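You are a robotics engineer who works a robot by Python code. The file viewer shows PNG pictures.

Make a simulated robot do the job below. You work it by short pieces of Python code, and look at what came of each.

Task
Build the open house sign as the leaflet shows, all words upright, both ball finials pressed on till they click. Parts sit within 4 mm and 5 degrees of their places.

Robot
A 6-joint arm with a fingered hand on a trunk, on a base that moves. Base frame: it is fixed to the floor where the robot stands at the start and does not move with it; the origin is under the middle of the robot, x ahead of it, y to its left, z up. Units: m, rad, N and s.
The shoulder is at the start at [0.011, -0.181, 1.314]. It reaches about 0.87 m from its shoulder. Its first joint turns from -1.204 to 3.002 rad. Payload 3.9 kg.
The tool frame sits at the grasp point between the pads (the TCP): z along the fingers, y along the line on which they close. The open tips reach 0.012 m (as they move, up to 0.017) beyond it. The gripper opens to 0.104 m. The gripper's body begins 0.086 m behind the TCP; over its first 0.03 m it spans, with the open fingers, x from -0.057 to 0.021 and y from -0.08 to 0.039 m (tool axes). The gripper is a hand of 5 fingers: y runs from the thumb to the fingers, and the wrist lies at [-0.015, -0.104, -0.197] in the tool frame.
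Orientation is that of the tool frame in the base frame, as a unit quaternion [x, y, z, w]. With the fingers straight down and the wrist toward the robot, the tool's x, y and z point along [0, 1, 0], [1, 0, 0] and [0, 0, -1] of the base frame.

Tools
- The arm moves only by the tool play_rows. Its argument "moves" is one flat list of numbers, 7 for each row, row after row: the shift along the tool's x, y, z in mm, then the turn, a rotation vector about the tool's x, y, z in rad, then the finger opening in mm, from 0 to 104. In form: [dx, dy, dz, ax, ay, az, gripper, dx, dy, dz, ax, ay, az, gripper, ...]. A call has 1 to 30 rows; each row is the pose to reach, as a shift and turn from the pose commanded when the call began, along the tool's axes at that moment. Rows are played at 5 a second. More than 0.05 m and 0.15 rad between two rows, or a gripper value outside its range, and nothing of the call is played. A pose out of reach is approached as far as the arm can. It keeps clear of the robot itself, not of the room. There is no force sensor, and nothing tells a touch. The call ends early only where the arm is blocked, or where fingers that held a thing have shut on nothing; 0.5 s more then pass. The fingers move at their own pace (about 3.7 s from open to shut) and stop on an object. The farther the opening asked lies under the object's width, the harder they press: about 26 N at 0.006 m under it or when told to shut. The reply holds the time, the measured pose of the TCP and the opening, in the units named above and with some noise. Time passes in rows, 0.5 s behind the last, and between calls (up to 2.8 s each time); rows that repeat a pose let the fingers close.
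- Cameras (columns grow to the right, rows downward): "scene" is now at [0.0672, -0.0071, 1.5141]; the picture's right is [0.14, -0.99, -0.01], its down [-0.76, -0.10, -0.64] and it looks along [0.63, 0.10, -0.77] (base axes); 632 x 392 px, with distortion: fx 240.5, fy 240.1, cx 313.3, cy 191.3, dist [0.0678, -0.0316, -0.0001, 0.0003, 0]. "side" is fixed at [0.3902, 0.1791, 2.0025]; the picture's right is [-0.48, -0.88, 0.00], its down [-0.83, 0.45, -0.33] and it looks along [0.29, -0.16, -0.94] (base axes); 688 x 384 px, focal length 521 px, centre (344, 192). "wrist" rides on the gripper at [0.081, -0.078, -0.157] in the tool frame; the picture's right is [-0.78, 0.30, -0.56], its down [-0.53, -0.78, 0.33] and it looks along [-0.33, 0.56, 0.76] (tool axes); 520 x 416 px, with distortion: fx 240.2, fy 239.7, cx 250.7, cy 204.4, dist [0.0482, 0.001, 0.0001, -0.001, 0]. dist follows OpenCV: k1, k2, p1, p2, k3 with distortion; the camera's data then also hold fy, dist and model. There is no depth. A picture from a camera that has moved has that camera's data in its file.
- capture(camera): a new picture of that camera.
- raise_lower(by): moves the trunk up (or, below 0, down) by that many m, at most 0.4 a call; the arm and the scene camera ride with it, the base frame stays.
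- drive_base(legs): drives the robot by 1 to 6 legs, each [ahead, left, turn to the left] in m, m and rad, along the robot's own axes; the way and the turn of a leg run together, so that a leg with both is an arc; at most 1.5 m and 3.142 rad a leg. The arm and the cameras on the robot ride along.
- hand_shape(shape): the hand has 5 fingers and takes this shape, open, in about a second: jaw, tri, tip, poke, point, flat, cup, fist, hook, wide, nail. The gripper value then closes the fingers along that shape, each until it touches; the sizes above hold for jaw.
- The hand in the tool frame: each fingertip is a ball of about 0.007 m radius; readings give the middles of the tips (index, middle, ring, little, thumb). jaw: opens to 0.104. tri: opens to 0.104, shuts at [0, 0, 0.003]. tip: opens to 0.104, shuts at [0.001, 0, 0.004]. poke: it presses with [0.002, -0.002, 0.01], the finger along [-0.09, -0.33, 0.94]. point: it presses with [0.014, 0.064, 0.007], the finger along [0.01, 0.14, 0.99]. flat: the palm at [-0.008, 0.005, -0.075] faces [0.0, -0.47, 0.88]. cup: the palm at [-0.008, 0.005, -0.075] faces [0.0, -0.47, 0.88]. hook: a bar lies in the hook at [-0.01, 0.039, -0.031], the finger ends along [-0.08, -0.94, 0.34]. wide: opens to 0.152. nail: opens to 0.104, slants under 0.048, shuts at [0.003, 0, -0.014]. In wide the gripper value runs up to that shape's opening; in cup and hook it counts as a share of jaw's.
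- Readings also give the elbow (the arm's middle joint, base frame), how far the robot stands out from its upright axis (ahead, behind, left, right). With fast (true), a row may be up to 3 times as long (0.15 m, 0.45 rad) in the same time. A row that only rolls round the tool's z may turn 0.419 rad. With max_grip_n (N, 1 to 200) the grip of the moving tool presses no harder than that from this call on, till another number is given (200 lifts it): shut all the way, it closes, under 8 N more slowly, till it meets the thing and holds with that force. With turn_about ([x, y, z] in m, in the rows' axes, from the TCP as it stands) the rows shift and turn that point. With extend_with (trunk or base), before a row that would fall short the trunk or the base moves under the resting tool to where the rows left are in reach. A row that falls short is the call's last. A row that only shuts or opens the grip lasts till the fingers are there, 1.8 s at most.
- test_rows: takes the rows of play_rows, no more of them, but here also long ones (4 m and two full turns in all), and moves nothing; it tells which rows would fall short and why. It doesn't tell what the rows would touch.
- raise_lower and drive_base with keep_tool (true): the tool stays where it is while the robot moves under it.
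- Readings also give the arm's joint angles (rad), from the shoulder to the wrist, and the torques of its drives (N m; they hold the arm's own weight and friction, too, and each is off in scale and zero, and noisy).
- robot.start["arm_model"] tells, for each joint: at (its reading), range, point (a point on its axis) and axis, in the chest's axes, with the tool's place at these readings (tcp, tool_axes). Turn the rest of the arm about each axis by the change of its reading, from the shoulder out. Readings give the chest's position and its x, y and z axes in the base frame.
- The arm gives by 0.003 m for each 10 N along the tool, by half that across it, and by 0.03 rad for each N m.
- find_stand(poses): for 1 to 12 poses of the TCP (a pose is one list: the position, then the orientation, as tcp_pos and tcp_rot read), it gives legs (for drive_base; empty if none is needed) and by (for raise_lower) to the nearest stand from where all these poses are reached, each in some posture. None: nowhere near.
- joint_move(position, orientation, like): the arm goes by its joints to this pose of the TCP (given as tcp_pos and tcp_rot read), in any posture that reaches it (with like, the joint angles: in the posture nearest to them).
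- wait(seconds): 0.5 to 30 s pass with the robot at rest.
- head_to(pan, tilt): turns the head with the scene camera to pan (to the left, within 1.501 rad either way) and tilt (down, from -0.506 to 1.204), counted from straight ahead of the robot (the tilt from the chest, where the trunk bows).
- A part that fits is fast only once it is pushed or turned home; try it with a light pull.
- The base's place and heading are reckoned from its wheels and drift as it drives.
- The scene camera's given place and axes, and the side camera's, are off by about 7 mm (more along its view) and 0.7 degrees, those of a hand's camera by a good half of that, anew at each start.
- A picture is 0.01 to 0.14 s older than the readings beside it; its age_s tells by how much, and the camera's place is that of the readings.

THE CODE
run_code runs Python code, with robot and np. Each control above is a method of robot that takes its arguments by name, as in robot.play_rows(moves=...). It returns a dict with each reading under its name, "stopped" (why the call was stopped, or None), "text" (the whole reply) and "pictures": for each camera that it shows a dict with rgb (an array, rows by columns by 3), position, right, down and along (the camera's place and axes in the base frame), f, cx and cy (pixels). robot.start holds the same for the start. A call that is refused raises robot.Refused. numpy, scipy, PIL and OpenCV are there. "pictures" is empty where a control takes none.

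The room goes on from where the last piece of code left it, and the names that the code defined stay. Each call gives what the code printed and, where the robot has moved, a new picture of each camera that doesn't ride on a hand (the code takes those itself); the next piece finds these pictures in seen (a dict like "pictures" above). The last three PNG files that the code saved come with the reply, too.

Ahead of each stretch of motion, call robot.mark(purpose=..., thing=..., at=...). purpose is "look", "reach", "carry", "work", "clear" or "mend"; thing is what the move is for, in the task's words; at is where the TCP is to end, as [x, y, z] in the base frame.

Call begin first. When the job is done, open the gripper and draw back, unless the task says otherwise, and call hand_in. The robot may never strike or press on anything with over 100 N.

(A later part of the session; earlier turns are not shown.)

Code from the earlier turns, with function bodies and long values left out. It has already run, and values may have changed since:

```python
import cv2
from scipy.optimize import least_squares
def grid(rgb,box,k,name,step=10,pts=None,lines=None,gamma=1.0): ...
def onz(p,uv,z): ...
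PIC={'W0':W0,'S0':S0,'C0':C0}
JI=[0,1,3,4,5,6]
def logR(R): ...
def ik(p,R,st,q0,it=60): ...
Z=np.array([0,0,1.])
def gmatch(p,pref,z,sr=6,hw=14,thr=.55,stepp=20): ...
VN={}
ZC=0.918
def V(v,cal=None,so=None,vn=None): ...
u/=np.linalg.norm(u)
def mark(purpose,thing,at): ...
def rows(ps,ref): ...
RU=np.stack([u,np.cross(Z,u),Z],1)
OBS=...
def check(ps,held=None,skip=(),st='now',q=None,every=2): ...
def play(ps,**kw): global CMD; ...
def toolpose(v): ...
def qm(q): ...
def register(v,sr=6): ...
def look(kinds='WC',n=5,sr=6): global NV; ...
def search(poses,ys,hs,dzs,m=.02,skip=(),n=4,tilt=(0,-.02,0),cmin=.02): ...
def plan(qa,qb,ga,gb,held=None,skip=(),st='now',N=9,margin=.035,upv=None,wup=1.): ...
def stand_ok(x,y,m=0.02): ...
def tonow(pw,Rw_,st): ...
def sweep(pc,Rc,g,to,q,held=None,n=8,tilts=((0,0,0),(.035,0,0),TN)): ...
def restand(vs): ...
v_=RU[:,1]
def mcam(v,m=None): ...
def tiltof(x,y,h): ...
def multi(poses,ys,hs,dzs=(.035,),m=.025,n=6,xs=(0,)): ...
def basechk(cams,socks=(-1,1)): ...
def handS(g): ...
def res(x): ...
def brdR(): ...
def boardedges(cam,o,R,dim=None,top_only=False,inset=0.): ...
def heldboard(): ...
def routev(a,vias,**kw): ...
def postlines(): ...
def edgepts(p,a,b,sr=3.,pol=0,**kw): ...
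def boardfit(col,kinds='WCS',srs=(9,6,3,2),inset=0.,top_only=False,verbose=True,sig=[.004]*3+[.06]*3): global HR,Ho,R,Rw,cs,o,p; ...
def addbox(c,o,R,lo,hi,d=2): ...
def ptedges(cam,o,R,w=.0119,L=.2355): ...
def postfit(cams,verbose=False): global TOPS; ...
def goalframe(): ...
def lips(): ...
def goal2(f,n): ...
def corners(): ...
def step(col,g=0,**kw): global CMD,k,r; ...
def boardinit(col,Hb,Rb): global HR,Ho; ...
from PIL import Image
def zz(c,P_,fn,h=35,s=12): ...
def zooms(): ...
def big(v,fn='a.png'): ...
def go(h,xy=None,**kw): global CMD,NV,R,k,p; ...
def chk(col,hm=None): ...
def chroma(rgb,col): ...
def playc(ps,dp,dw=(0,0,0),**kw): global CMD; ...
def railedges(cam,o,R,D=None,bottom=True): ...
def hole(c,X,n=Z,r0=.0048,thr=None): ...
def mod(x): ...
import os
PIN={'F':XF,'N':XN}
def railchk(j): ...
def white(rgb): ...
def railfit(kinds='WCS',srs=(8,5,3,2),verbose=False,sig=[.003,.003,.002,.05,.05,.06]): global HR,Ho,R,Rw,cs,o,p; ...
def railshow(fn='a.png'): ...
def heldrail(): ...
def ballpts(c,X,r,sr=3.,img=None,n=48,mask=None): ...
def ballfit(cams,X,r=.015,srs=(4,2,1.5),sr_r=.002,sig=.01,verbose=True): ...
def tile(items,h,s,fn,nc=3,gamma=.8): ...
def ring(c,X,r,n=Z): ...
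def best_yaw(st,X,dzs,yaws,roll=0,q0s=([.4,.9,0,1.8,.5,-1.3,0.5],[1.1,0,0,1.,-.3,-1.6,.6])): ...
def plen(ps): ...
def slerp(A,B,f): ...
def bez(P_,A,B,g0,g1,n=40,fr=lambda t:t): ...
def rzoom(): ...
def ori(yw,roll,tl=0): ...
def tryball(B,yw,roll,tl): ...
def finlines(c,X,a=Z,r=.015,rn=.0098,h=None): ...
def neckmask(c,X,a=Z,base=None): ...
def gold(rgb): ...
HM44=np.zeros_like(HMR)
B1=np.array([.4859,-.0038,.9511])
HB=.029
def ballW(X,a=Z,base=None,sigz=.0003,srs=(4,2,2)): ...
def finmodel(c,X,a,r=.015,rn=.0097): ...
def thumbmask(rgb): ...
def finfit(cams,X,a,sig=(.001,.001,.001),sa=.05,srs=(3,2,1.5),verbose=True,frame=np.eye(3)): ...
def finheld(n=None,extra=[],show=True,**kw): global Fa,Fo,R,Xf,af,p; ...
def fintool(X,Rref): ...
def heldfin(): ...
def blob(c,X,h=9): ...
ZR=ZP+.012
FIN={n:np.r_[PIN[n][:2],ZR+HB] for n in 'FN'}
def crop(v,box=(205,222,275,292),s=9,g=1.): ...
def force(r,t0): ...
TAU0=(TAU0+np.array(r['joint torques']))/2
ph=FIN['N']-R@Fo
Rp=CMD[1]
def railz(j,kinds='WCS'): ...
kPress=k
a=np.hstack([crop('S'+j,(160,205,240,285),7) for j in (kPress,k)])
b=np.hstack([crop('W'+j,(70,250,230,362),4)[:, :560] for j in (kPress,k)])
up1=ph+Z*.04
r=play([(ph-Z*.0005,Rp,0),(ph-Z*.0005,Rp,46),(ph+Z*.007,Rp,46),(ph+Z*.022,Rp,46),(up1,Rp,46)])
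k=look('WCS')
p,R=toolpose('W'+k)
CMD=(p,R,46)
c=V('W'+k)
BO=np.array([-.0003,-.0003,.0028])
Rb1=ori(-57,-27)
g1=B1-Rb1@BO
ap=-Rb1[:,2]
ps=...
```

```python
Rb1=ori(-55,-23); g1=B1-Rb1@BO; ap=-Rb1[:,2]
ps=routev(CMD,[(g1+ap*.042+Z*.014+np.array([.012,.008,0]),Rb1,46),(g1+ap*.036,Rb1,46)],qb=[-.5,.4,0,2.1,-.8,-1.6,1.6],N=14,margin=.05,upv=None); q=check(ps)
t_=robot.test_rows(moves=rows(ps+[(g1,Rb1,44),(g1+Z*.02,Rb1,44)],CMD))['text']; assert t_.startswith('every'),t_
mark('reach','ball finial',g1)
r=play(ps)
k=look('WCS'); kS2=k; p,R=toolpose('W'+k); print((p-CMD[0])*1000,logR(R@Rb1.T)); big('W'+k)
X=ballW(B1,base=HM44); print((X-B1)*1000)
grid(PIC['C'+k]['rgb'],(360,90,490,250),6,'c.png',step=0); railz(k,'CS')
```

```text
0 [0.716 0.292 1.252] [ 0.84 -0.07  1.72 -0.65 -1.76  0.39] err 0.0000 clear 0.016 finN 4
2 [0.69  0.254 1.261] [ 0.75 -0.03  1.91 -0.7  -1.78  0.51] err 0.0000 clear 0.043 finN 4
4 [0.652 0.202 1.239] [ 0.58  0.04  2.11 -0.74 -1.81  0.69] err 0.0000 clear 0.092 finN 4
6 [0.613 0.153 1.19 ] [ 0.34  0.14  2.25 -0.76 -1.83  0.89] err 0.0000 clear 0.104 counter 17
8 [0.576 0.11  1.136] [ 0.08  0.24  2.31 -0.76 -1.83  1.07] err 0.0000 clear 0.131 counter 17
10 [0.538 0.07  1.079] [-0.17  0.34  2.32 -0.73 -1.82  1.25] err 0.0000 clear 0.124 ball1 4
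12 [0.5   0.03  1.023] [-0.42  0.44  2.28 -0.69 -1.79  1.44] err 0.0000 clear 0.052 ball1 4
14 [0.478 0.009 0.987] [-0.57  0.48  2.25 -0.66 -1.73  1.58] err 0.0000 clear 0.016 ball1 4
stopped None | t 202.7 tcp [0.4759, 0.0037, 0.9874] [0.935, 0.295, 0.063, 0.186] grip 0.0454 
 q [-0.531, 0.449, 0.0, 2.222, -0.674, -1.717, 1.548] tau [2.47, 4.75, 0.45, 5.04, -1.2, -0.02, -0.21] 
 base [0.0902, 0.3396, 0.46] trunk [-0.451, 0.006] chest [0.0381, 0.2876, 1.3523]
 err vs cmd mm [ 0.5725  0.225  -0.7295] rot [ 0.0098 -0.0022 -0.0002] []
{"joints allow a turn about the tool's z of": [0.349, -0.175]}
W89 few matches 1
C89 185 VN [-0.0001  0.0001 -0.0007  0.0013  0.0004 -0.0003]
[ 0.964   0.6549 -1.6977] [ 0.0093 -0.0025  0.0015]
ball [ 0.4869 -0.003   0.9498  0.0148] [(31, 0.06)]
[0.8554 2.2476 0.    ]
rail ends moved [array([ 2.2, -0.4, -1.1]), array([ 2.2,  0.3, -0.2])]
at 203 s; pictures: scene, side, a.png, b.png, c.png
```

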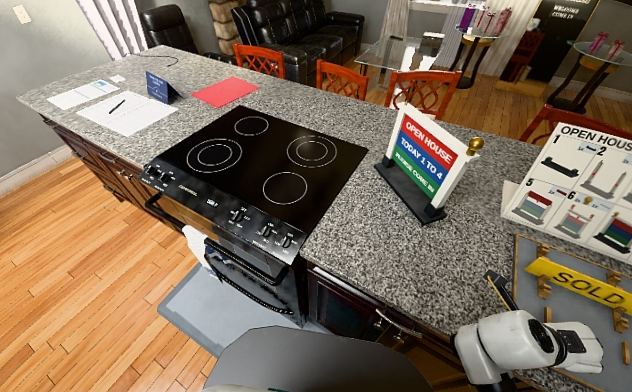

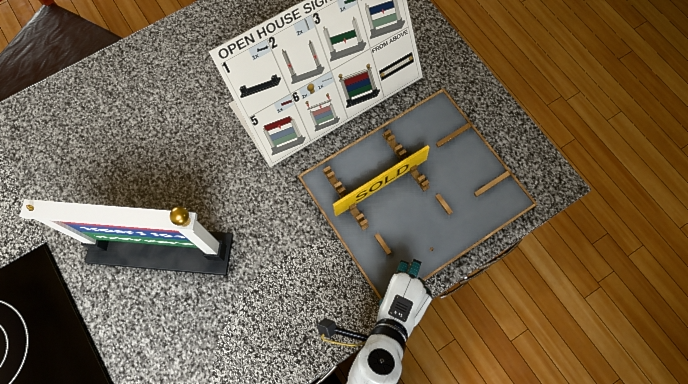

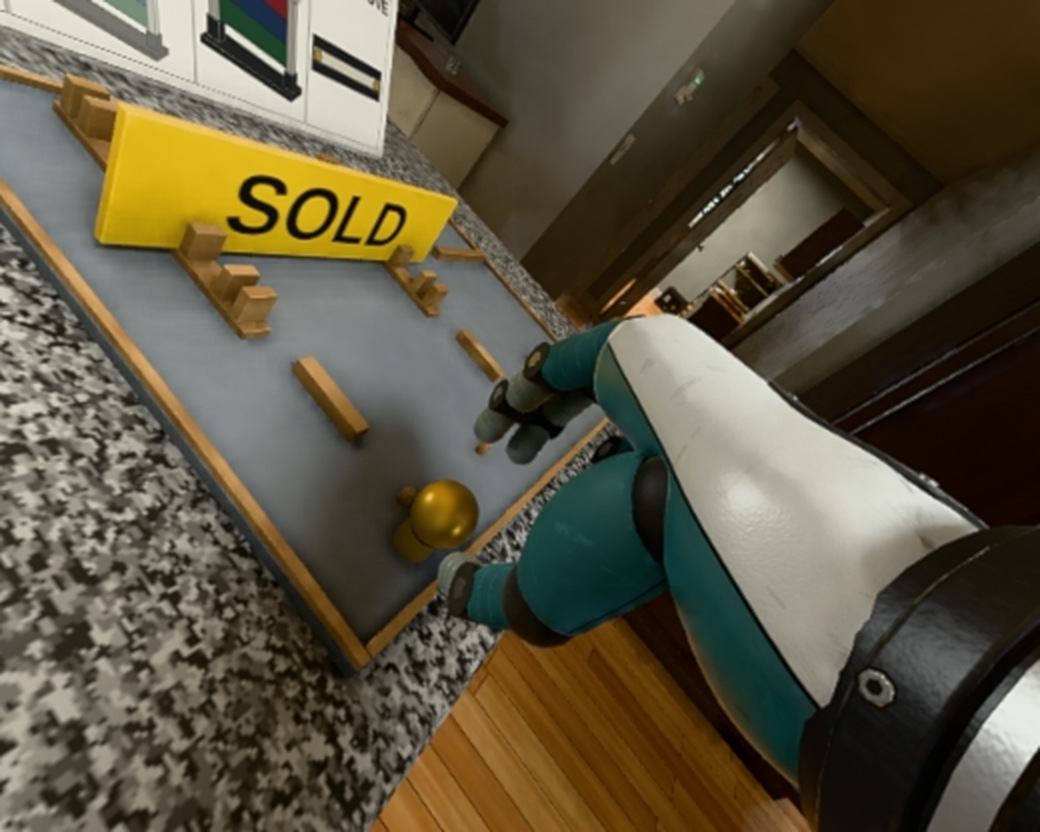

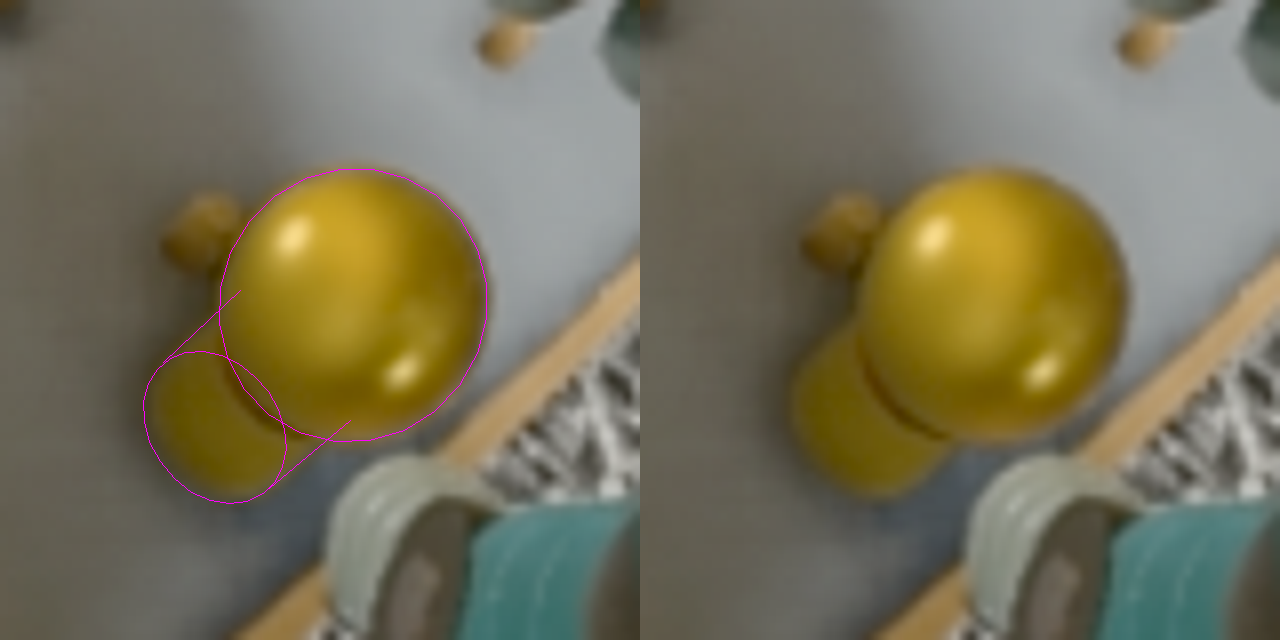

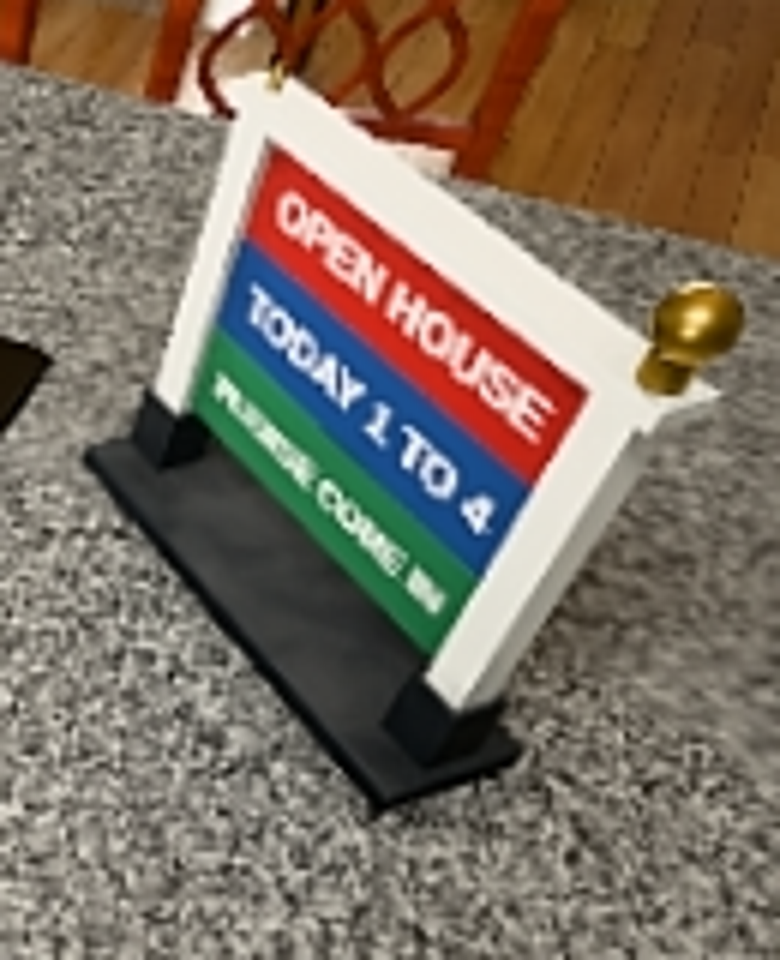

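```python
def register2(v,refs,sr=6):
    for s_ in (sr,3):
        Xs=[];B_=[]
        for rf in refs:
            a,b,o=gmatch(V(v),V(rf),ZC,sr=s_,thr=.6,hw=9,stepp=7)
            if len(o): Xs.append(onz(V(rf),a,ZC)); B_.append(b)
        if not Xs: print('none'); return
        Xs=np.concatenate(Xs); b=np.concatenate(B_)
        def res(x): return np.r_[((onz(V(v,vn={v:x}),b,ZC)-Xs)[:,:2]/.0005).ravel(),x/[.001,.001,.001,.002,.002,.002]]
        VN[v]=least_squares(res,VN.get(v,np.zeros(6)),x_scale=.003,loss='cauchy').x
    print(v,len(b),'VN',VN[v])
register2('W'+k,['W77','S0'])
p,R=toolpose('W'+k); print((p-CMD[0])*1000)
X=ballW(B1,base=HM44); print((X-B1)*1000)
x=ballfit([neckmask(V('W'+k),B1,base=HM44)]+[V(v) for v in ('W66','W69','W67')],B1,r=.0148,sr_r=.001,srs=(3,2))
```

```text
W89 255 VN [ 0.0004  0.0007 -0.0001  0.0009  0.001   0.0023]
[ 0.188   0.4991 -1.6856]
ball [ 0.4862 -0.0031  0.9499  0.0148] [(31, 0.05)]
[0.1442 2.0469 0.    ]
ball [ 0.4858 -0.0036  0.9496  0.0148] [(30, 0.36), (48, 0.09), (48, 0.07), (30, 0.13)]
at 203 s; pictures: b.png
```

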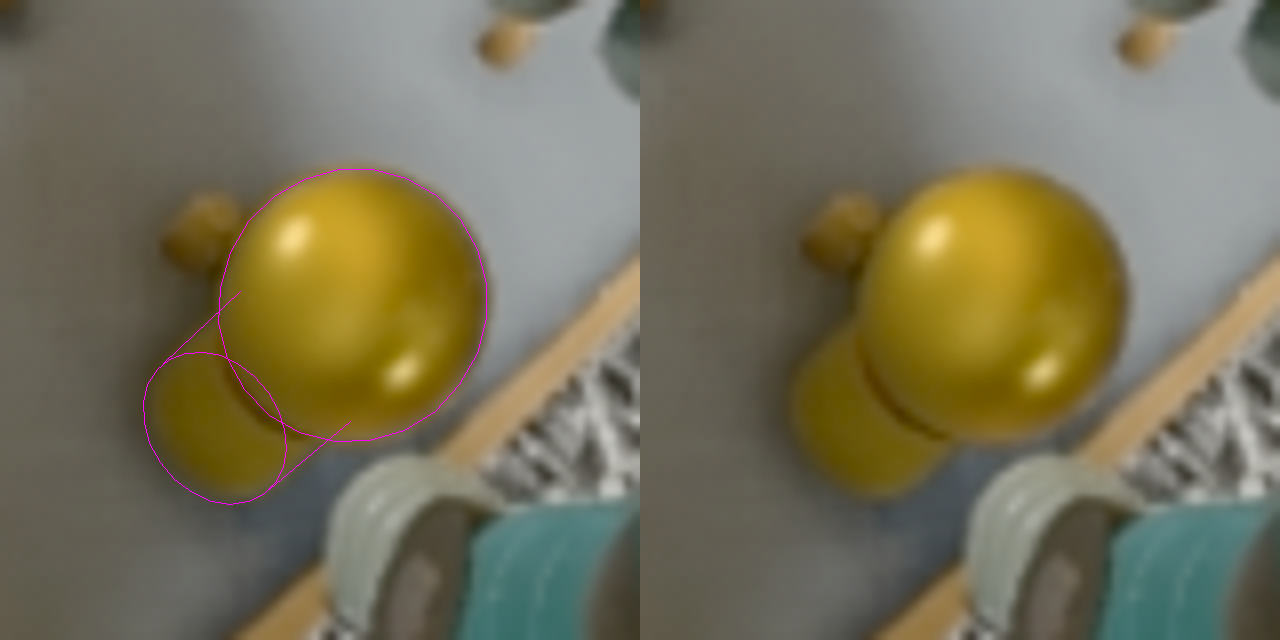

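```python
B1=np.array([.486,-.0035,.9497]); g1=B1-Rb1@BO; CMD=(p,R,46); kPre=k
ps=[(g1+ap*z,Rb1,g) for z,g in ((.028,46),(.016,43),(.005,43),(0,43))]
r=play(ps); print([r['fingertips'][i] for i in (0,1,4)])
k=look('WC'); register2('W'+k,['W77','W'+kPre]); p,R=toolpose('W'+k); print('ball in tool',R.T@(B1-p)*1000)
X=ballW(B1,base=HM44); print('seen',R.T@(X-p)*1000); kUp=k
```

```text
stopped None | t 203.9 tcp [0.4842, -0.0067, 0.9521] [0.936, 0.292, 0.061, 0.187] grip 0.0436 
 q [-0.541, 0.456, 0.0, 2.107, -0.66, -1.632, 1.632] tau [2.35, 5.96, 0.44, 5.2, -1.18, 0.0, -0.09] 
 base [0.0902, 0.3396, 0.46] trunk [-0.451, 0.006] chest [0.0385, 0.2876, 1.3523]
 err vs cmd mm [ 0.6498  1.0341 -1.5002] rot [ 0.0075 -0.0001 -0.0073] []
{"joints allow a turn about the tool's z of": [0.524, -0.349]}
[[0.0089, 0.028, 0.0038], [-0.0092, 0.0291, 0.0019], [0.0001, -0.0296, 0.0028]]
W90 few matches 1
C90 183 VN [-0.0001  0.     -0.0004  0.0012  0.0004 -0.0003]
W90 222 VN [ 0.0007  0.0003 -0.0012 -0.0006  0.0004  0.0011]
ball in tool [-0.5947  0.7258  2.2727]
ball [ 0.486  -0.0045  0.9499  0.0147] [(18, 0.14)]
seen [-1.3068  1.6249  2.6448]
at 204 s; pictures: scene, side, b.png
```

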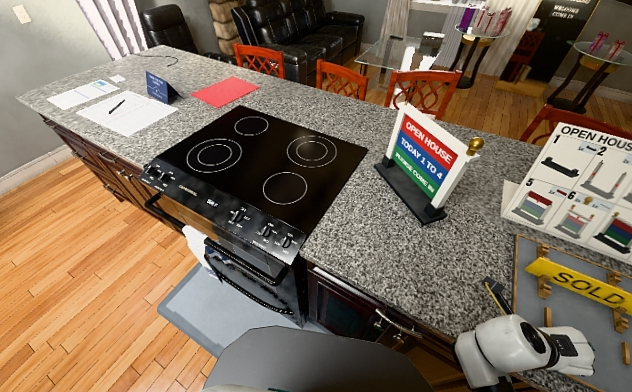

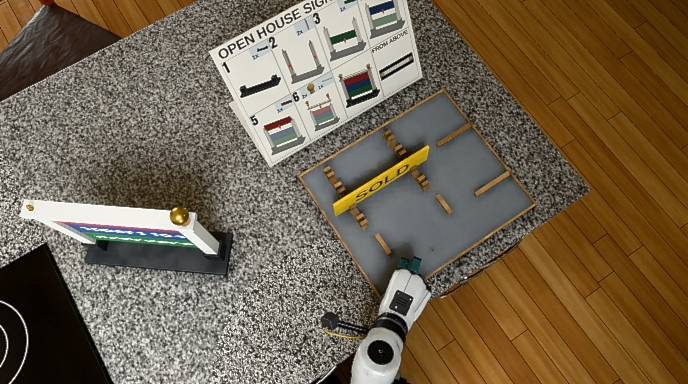

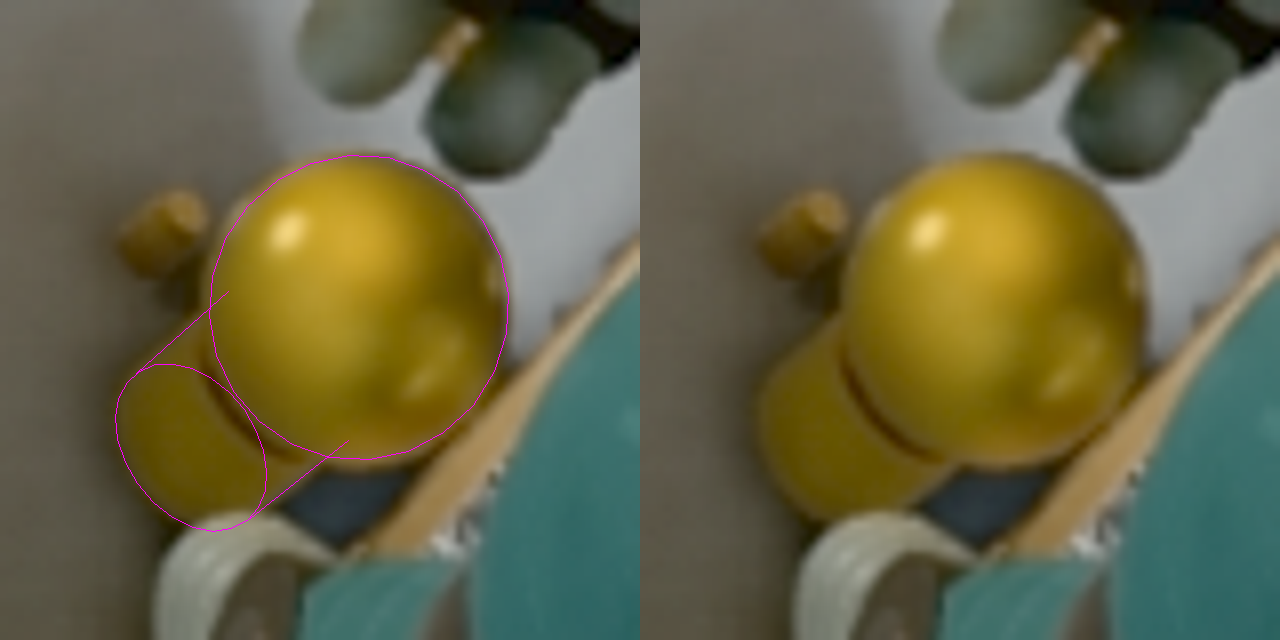

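```python
CMD=(p,R,43); pg=p+R[:,1]*.0014-R[:,0]*.0004
r=play([(pg,R,40),(pg,R,0)],max_grip_n=8); print([r['fingertips'][i] for i in (0,1,4)])
k=look('WCS'); register2('W'+k,['W77','W'+kPre]); p,R=toolpose('W'+k); print('ball in tool',R.T@(B1-p)*1000)
def thumbmask(rgb):
    m=np.zeros(rgb.shape[:2],np.uint8); cv2.fillConvexPoly(m,np.array([(223,276),(225,266),(231,262),(240,262),(248,266),(258,265),(300,330),(222,330)]),1); return m>0
Fo,Fa=R.T@(B1-p),R.T@Z; A1=Fa.copy()
finheld()
Xm=np.r_[PIN['F'][:2],ZR+.0055]
for j in ('77',kS2,k): print(j,(onz(V('S'+j),blob(V('S'+j),Xm,5)[None],Xm[2])[0]-Xm)@RU*1000)
OBS.pop('ball1'); CMD=(p,R,0); RF=ori(28,-23)
ps=routev(CMD,[(*fintool(FIN['F']+Z*.046-u*.022+v_*.012,RF),0),(*fintool(FIN['F']+Z*.038,RF),0)],pre=[(p+Z*.022,R,0)],qb=[1.2,-.1,0,.8,0,-1.,0],held=heldfin(),N=16,margin=.05,upv=Fa,wup=.5,vmax=.04); print(len(ps),plen(ps)); q=check(ps,heldfin(),every=1)
print(robot.test_rows(moves=rows(ps+[(*fintool(FIN['F']-Z*.015,RF),0)],CMD))['text'])
```

```text
stopped None | t 206.8 tcp [0.4847, -0.0082, 0.9532] [0.934, 0.296, 0.057, 0.19] grip 0.0222 
 q [-0.541, 0.463, 0.0, 2.11, -0.66, -1.635, 1.623] tau [1.41, 6.36, 0.48, 5.45, -1.32, -0.02, -0.13] 
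 base [0.0902, 0.3396, 0.46] trunk [-0.451, 0.006] chest [0.0385, 0.2876, 1.3523]
 err vs cmd mm [ 0.9118  0.0616 -0.0641] rot [-0.0091  0.0054  0.0071] []
{"joints allow a turn about the tool's z of": [0.524, -0.349]}
[[0.0096, 0.0155, 0.0043], [-0.0096, 0.0169, 0.0026], [0.0008, -0.0211, 0.0031]]
W91 few matches 1
C91 182 VN [-0.0002 -0.0001 -0.0003  0.0011  0.0004 -0.0003]
W91 224 VN [ 0.001   0.0008 -0.0004 -0.0004  0.0012  0.0032]
ball in tool [-0.4197 -1.073   3.5863]
finfit [ -0.3  -1.2   0.  -24.3 -21.5] [-0.26] [(48, 0.15)]
ball in hand [-0.5228  0.0301  3.0057] axis change [0.0037 0.0295 0.013 ]
tool err [0.2906 0.0573 1.3609] lean [-0.0081 -0.0314  0.9995]
77 [-1.2075  0.5144  0.    ]
89 [-1.0241  0.7111  0.    ]
91 [-1.0232  0.7152  0.    ]
22 0.7893357629397632
0 [ 0.486 -0.003  0.969] [-0.56  0.5   2.17 -0.64 -1.68  1.62] err 0.0000 clear 0.010 tray 16
1 [0.503 0.007 0.99 ] [-0.5   0.51  2.2  -0.63 -1.71  1.54] err 0.0000 clear 0.031 tray 16
2 [0.53  0.023 1.013] [-0.39  0.5   2.2  -0.62 -1.71  1.42] err 0.0000 clear 0.054 tray 16
3 [0.557 0.04  1.036] [-0.27  0.48  2.19 -0.61 -1.71  1.3 ] err 0.0000 clear 0.078 tray 16
4 [0.584 0.056 1.06 ] [-0.16  0.46  2.18 -0.6  -1.7   1.18] err 0.0000 clear 0.089 yel 16
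5 [0.61  0.073 1.083] [-0.04  0.44  2.16 -0.57 -1.69  1.06] err 0.0000 clear 0.086 yel 16
6 [0.635 0.09  1.107] [ 0.08  0.42  2.13 -0.54 -1.67  0.95] err 0.0000 clear 0.098 yel 16
7 [0.66  0.109 1.131] [ 0.19  0.39  2.09 -0.51 -1.65  0.84] err 0.0000 clear 0.103 finN 14
8 [0.685 0.128 1.154] [ 0.3   0.36  2.04 -0.47 -1.63  0.74] err 0.0000 clear 0.095 finN 14
9 [0.709 0.148 1.177] [ 0.42  0.33  1.98 -0.43 -1.61  0.64] err 0.0000 clear 0.095 finN 14
10 [0.732 0.171 1.199] [ 0.52  0.3   1.91 -0.39 -1.59  0.55] err 0.0000 clear 0.082 finN 10
11 [0.754 0.196 1.219] [ 0.62  0.26  1.84 -0.35 -1.56  0.46] err 0.0000 clear 0.062 finN 10
12 [0.775 0.223 1.237] [ 0.72  0.23  1.75 -0.3  -1.52  0.38] err 0.0000 clear 0.050 finN 10
13 [0.793 0.255 1.251] [ 0.8   0.18  1.66 -0.27 -1.48  0.31] err 0.0000 clear 0.049 finN 7
14 [0.808 0.29  1.26 ] [ 0.87  0.13  1.57 -0.23 -1.44  0.25] err 0.0000 clear 0.051 finN 7
15 [0.818 0.327 1.264] [ 0.93  0.08  1.48 -0.21 -1.39  0.2 ] err 0.0000 clear 0.063 finN 10
16 [0.827 0.365 1.265] [ 0.98  0.04  1.39 -0.19 -1.34  0.15] err 0.0000 clear 0.063 srail 16
17 [0.833 0.404 1.264] [ 1.02 -0.01  1.28 -0.16 -1.28  0.11] err 0.0000 clear 0.056 srail 16
18 [0.837 0.442 1.262] [ 1.07 -0.05  1.18 -0.14 -1.21  0.08] err 0.0000 clear 0.050 srail 16
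19 [0.84  0.481 1.258] [ 1.11 -0.09  1.06 -0.12 -1.13  0.04] err 0.0000 clear 0.044 pinF 16
20 [0.851 0.506 1.252] [ 1.17 -0.1   0.91 -0.1  -1.03  0.03] err 0.0000 clear 0.027 pinF 16
21 [0.864 0.513 1.247] [ 1.22 -0.1   0.77 -0.1  -0.95  0.04] err 0.0000 clear 0.021 pinF 16
every row is in reach
fingertips at the last pose, as now bent (base frame): [[0.871, 0.524, 1.196], [0.88, 0.508, 1.197], [0.845, 0.472, 1.25], [0.848, 0.46, 1.254], [0.845, 0.5, 1.181]]
at 207 s; pictures: scene, side, b.png
```

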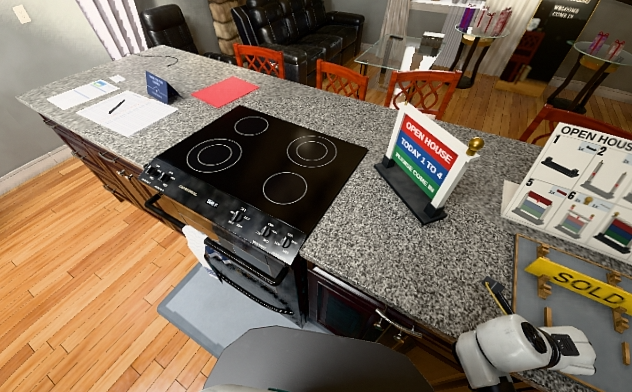

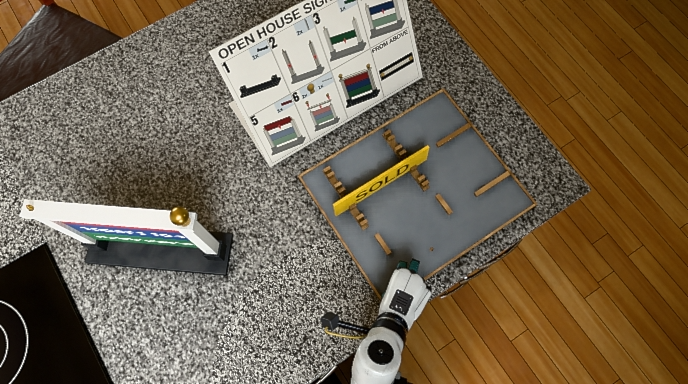

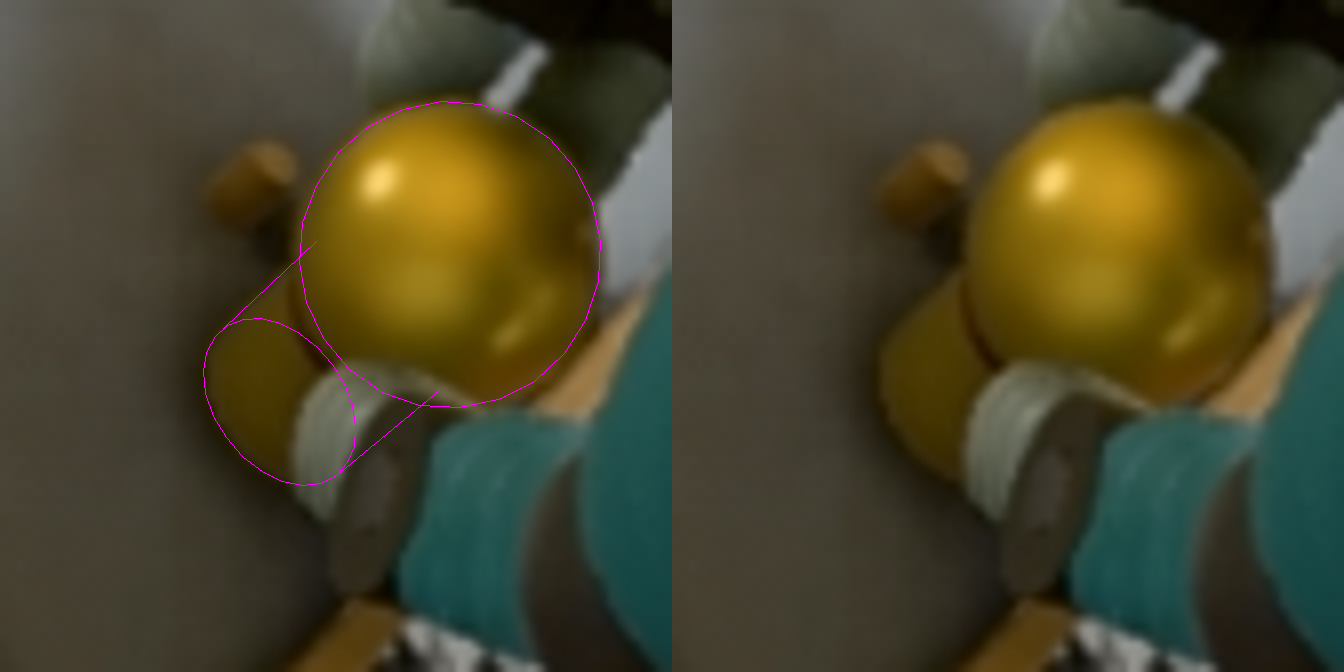

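```python
mark('carry','ball finial',fintool(FIN['F'],RF)[0])
r=playc([(p+Z*.005,R,0)]+ps,(.001,0,.004),(.006,0,0)); print([r['fingertips'][i] for i in (0,1,4)])
k=look('WCS'); finheld('F',sa=.1); big('W'+k)
its=[]
for v in ('W'+k,'S'+k,'C'+k):
    c=V(v); its.append((c,PIN['F']-Z*.006,[ring(c,PIN['F'],.0015),ring(c,PIN['F']-Z*.005,.004),ring(c,np.r_[PIN['F'][:2],ZR],.004)]))
tile(its,16,12,'c.png',nc=3)
```

```text
stopped None | t 212.0 tcp [0.8629, 0.5082, 1.2452] [0.503, 0.839, 0.179, 0.107] grip 0.0222 
 q [1.253, -0.087, 0.0, 0.71, -0.084, -0.927, 0.042] tau [30.4, -1.93, 0.37, 6.51, -0.73, 0.69, -0.14] 
 base [0.0903, 0.3396, 0.46] trunk [-0.451, 0.006] chest [0.0436, 0.292, 1.3528]
 err vs cmd mm [ 1.7934 -0.372  -7.2829] rot [-0.0094  0.0125 -0.0001] []
{"joints allow a turn about the tool's z of": [1.222, -0.873]}
[[0.0082, 0.016, 0.0038], [-0.0096, 0.0169, 0.0026], [0.001, -0.0209, 0.0033]]
W92 90 VN [-0.0007 -0.0008 -0.0017  0.0023  0.0009 -0.0005]
C92 114 VN [-0.0001 -0.0001 -0.0002  0.0012  0.0002 -0.0003]
finfit [ 0.7  1.1 -0.  -9.4 82.9] [0.08] [(45, 0.19)]
ball in hand [-0.8293 -1.156   3.4267] axis change [ 0.0306 -0.0716 -0.0293]
tool err [ 1.0171 -1.9612 -2.4553] lean [-0.0441  0.0567  0.9974]
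foot from pin tip [ 1.3212 -3.4323 20.982 ] ball from its place [ 0.0419 -1.7884 34.661 ]
at 212 s; pictures: scene, side, b.png, a.png, c.png
```

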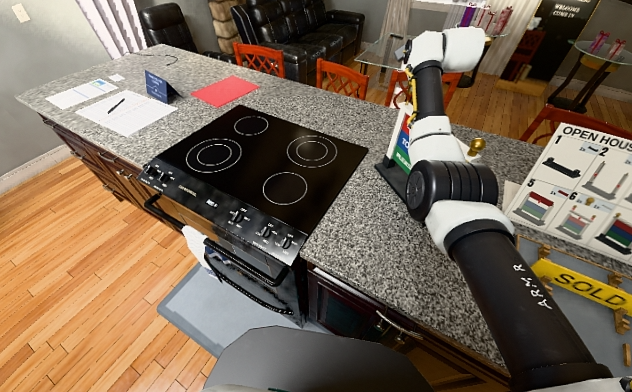

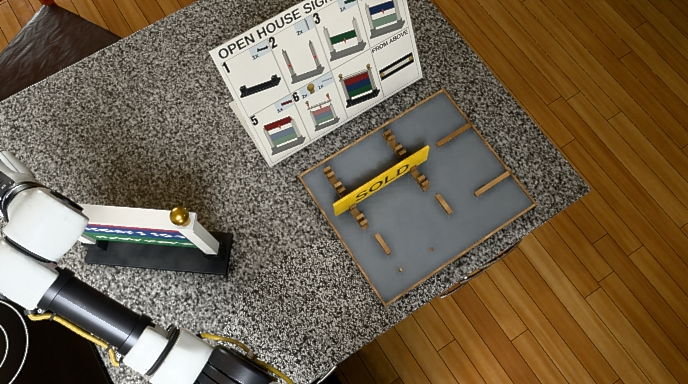

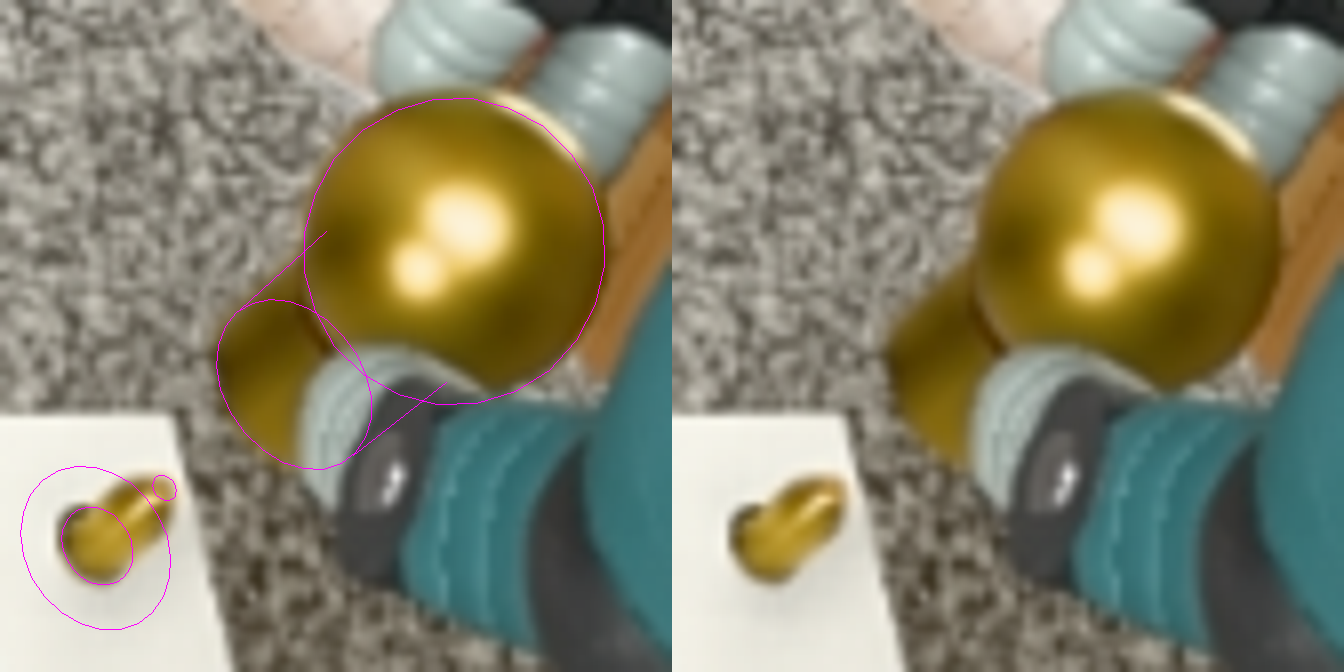

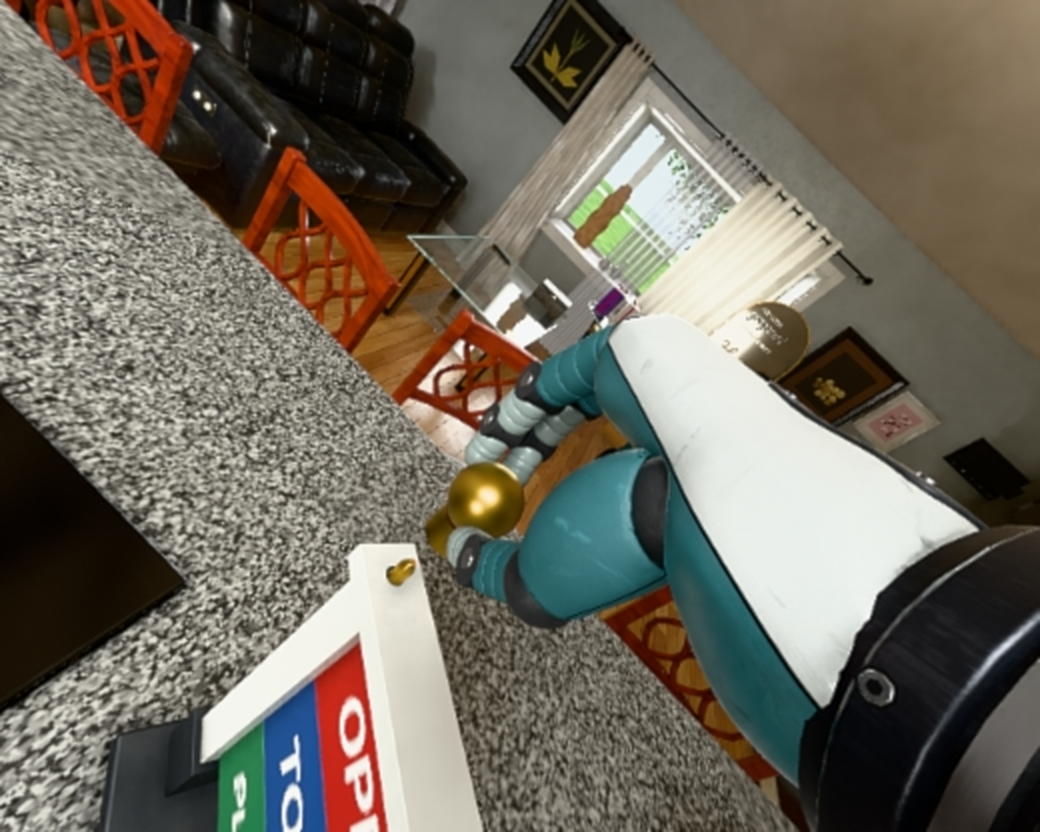

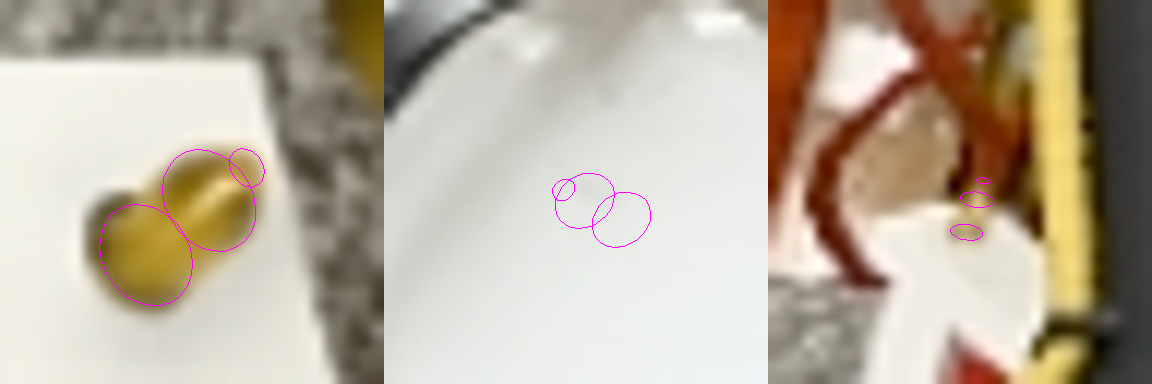

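```python
_tm=thumbmask
def thumbmask(rgb):
    a=rgb.astype(float); hl=(a[...,0]>215)&(a[...,0]-a[...,2]>22)&(a[...,2]>110); hl[252:]=False
    return _tm(rgb)|(cv2.dilate(hl.astype(np.uint8),np.ones((5,5),np.uint8))>0)
finheld('F',sa=.2,srs=(2.5,2,1.5)); print(Fa-A1)
ims=[]
for v,g in (('W90',.55),('W91',.55),('W92',.7)):
    pp,RR=toolpose(v); c=V(v); X=B1 if v=='W90' else pp+RR@Fo
    c['mask']=HM44 if v=='W90' else thumbmask(c['rgb']); d=pp-c['position']; d/=np.linalg.norm(d); e1=np.cross(d,Z); e1/=np.linalg.norm(e1)
    a0=Z if v=='W90' else RR@A1
    X,a=finfit([c],X,a0,sig=(.002,.002,.0002),sa=.3,frame=np.stack([e1,np.cross(d,e1),d],1)); print(v,RR.T@(X-pp)*1000,RR.T@(a-a0))
    grid(c['rgb'],(205,222,275,292),9,'t.png',lines=finlines(c,X,a0),gamma=g); ims.append(np.array(Image.open('t.png')))
os.remove('t.png'); ims.append(crop('W92',g=.7)); Image.fromarray(np.vstack([np.hstack(ims[:2]),np.hstack(ims[2:])])).save('a.png')
```

```text
finfit [ -0.   -0.3  -0.    2.7 -16.5] [0.13] [(39, 0.14)]
ball in hand [-0.8894 -0.9128  3.2767] axis change [-0.0054  0.0148  0.0055]
tool err [ 1.0171 -1.9612 -2.4553] lean [-0.0327  0.0446  0.9985]
foot from pin tip [ 1.103  -3.2091 21.1876] ball from its place [ 0.156  -1.9165 34.8972]
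[ 0.029  -0.0273 -0.0108]
finfit [ 0.1 -0.6  0.   7.9 11. ] [-0.32] [(41, 0.18)]
W90 [-0.849   1.1903  1.9447] [-0.0045 -0.0118 -0.0048]
finfit [ -0.7  -0.7   0.  -24.2 -20.9] [-0.26] [(48, 0.14)]
W91 [-0.5357  0.0018  3.019 ] [0.0033 0.029  0.0128]
finfit [-0.  -0.  -0.  11.8 38.6] [0.12] [(39, 0.14)]
W92 [-0.8903 -0.9062  3.2711] [ 0.0285 -0.0265 -0.0105]
at 212 s; pictures: b.png, a.png
```

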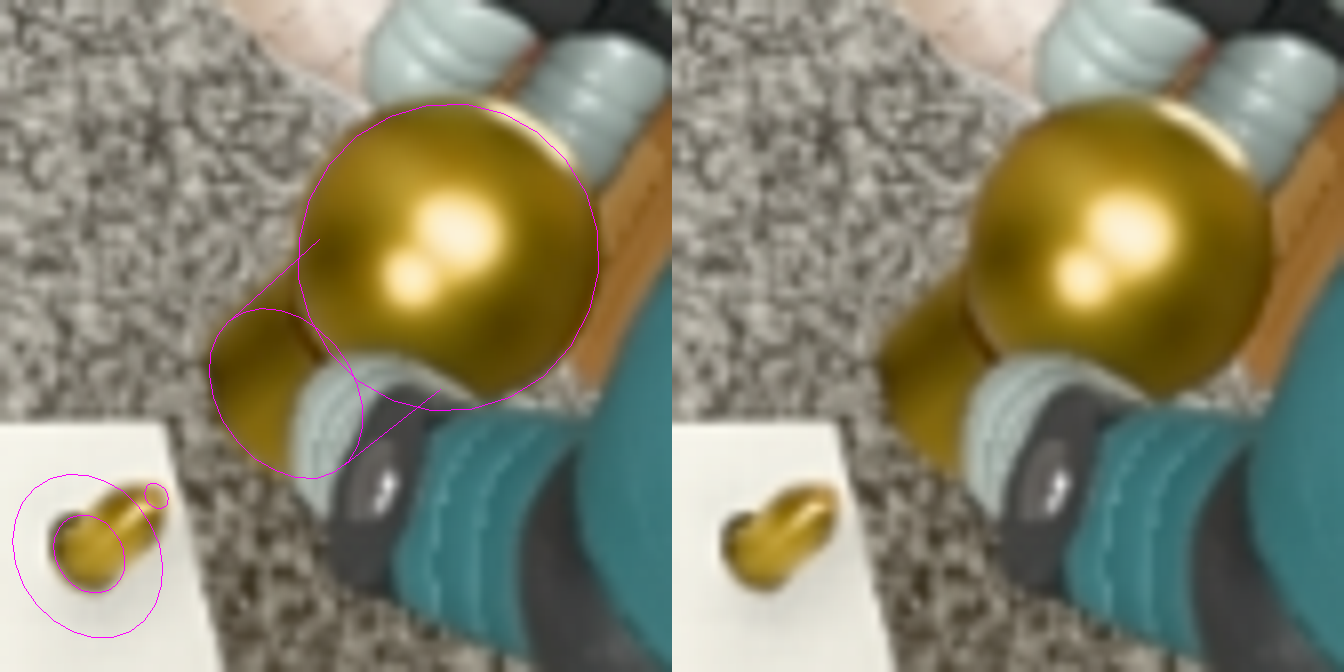

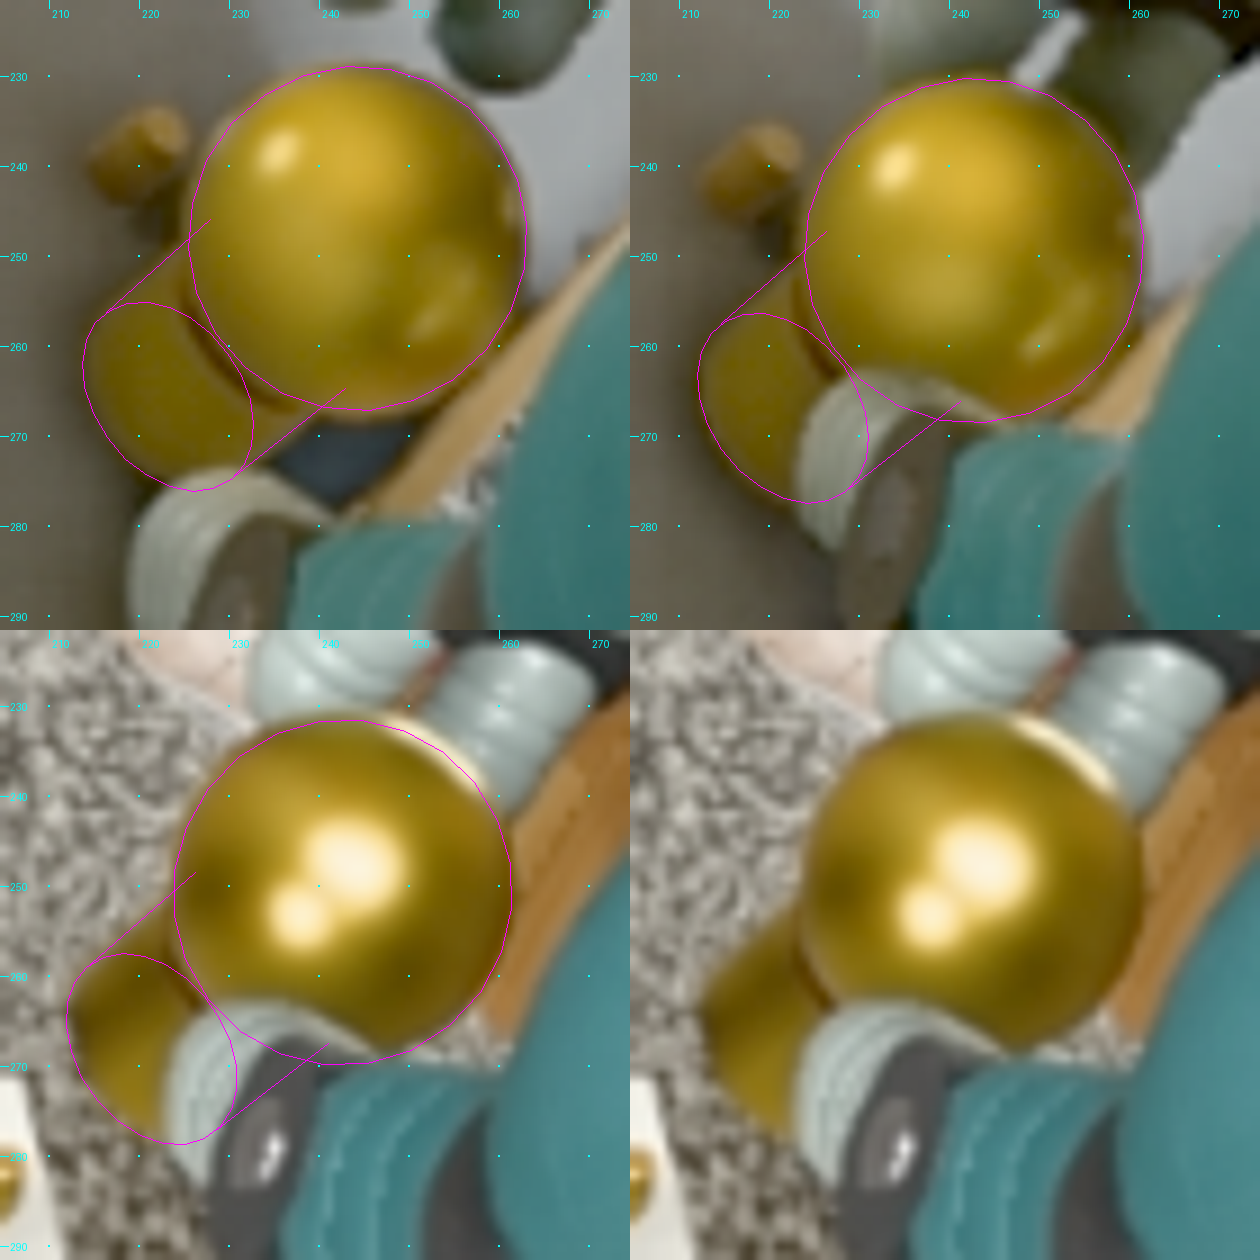

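```python
Fo=np.array([-.0006,-.0004,.00315]); Fa=A1+np.array([.012,.005,.002]); Fa/=np.linalg.norm(Fa); FoK,FaK=Fo.copy(),Fa.copy()
PH=PIN['F'][2]-ZR; CMD=(p,R,0); Rr=R
ps=[(*fintool(FIN['F']+Z*(PH+x/1000),Rr),0) for x in (16,8,3,1)]
r=play(ps); print([r['fingertips'][i] for i in (0,1,4)])
def fin2(n='F'):
    global Fo,Fa
    finheld(n,sa=.1); Fo,Fa=FoK.copy(),FaK.copy(); X=p+R@Fo; a=R@Fa; print('BY HAND POSE foot from tip',(X-a*HB-PIN[n])@RU*1000,'ball',(X-FIN[n])@RU*1000,'lean',a@RU)
k=look('WCS'); fin2(); TAU0=np.array(r['joint torques'])
```

```text
stopped None | t 213.3 tcp [0.86, 0.5089, 1.2244] [0.506, 0.838, 0.174, 0.103] grip 0.0222 
 q [1.215, -0.089, 0.0, 0.721, -0.091, -0.913, 0.051] tau [31.56, -1.68, 0.47, 7.01, -0.84, 0.72, -0.08] 
 base [0.0902, 0.3396, 0.46] trunk [-0.451, 0.006] chest [0.0434, 0.2921, 1.3528]
 err vs cmd mm [-0.4622  0.0989 -1.1746] rot [-0.0015 -0.0025 -0.0068] []
{"joints allow a turn about the tool's z of": [1.222, -0.873]}
[[0.0082, 0.016, 0.0038], [-0.0096, 0.0169, 0.0026], [0.001, -0.0209, 0.0033]]
W93 79 VN [ 0.0005 -0.001  -0.001   0.0021  0.0007 -0.0019]
C93 118 VN [-0.0002 -0.0001 -0.0003  0.0012  0.0004 -0.0004]
finfit [ 0.2  0.1  0.   6.7 14. ] [-0.09] [(40, 0.25)]
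ball in hand [-0.7299 -0.6068  3.1904] axis change [ 0.0125 -0.0086 -0.0035]
tool err [-0.313   0.1783 -0.8368] lean [-0.0027  0.0199  0.9998]
foot from pin tip [-0.4491 -0.4475  0.054 ] ball from its place [-0.5272  0.1307 13.8021]
BY HAND POSE foot from tip [-0.3025  0.0317  0.1679] ball [-0.313   0.1638 13.9215] lean [-0.0004  0.0046  1.    ]
at 213 s; pictures: scene, side, b.png
```

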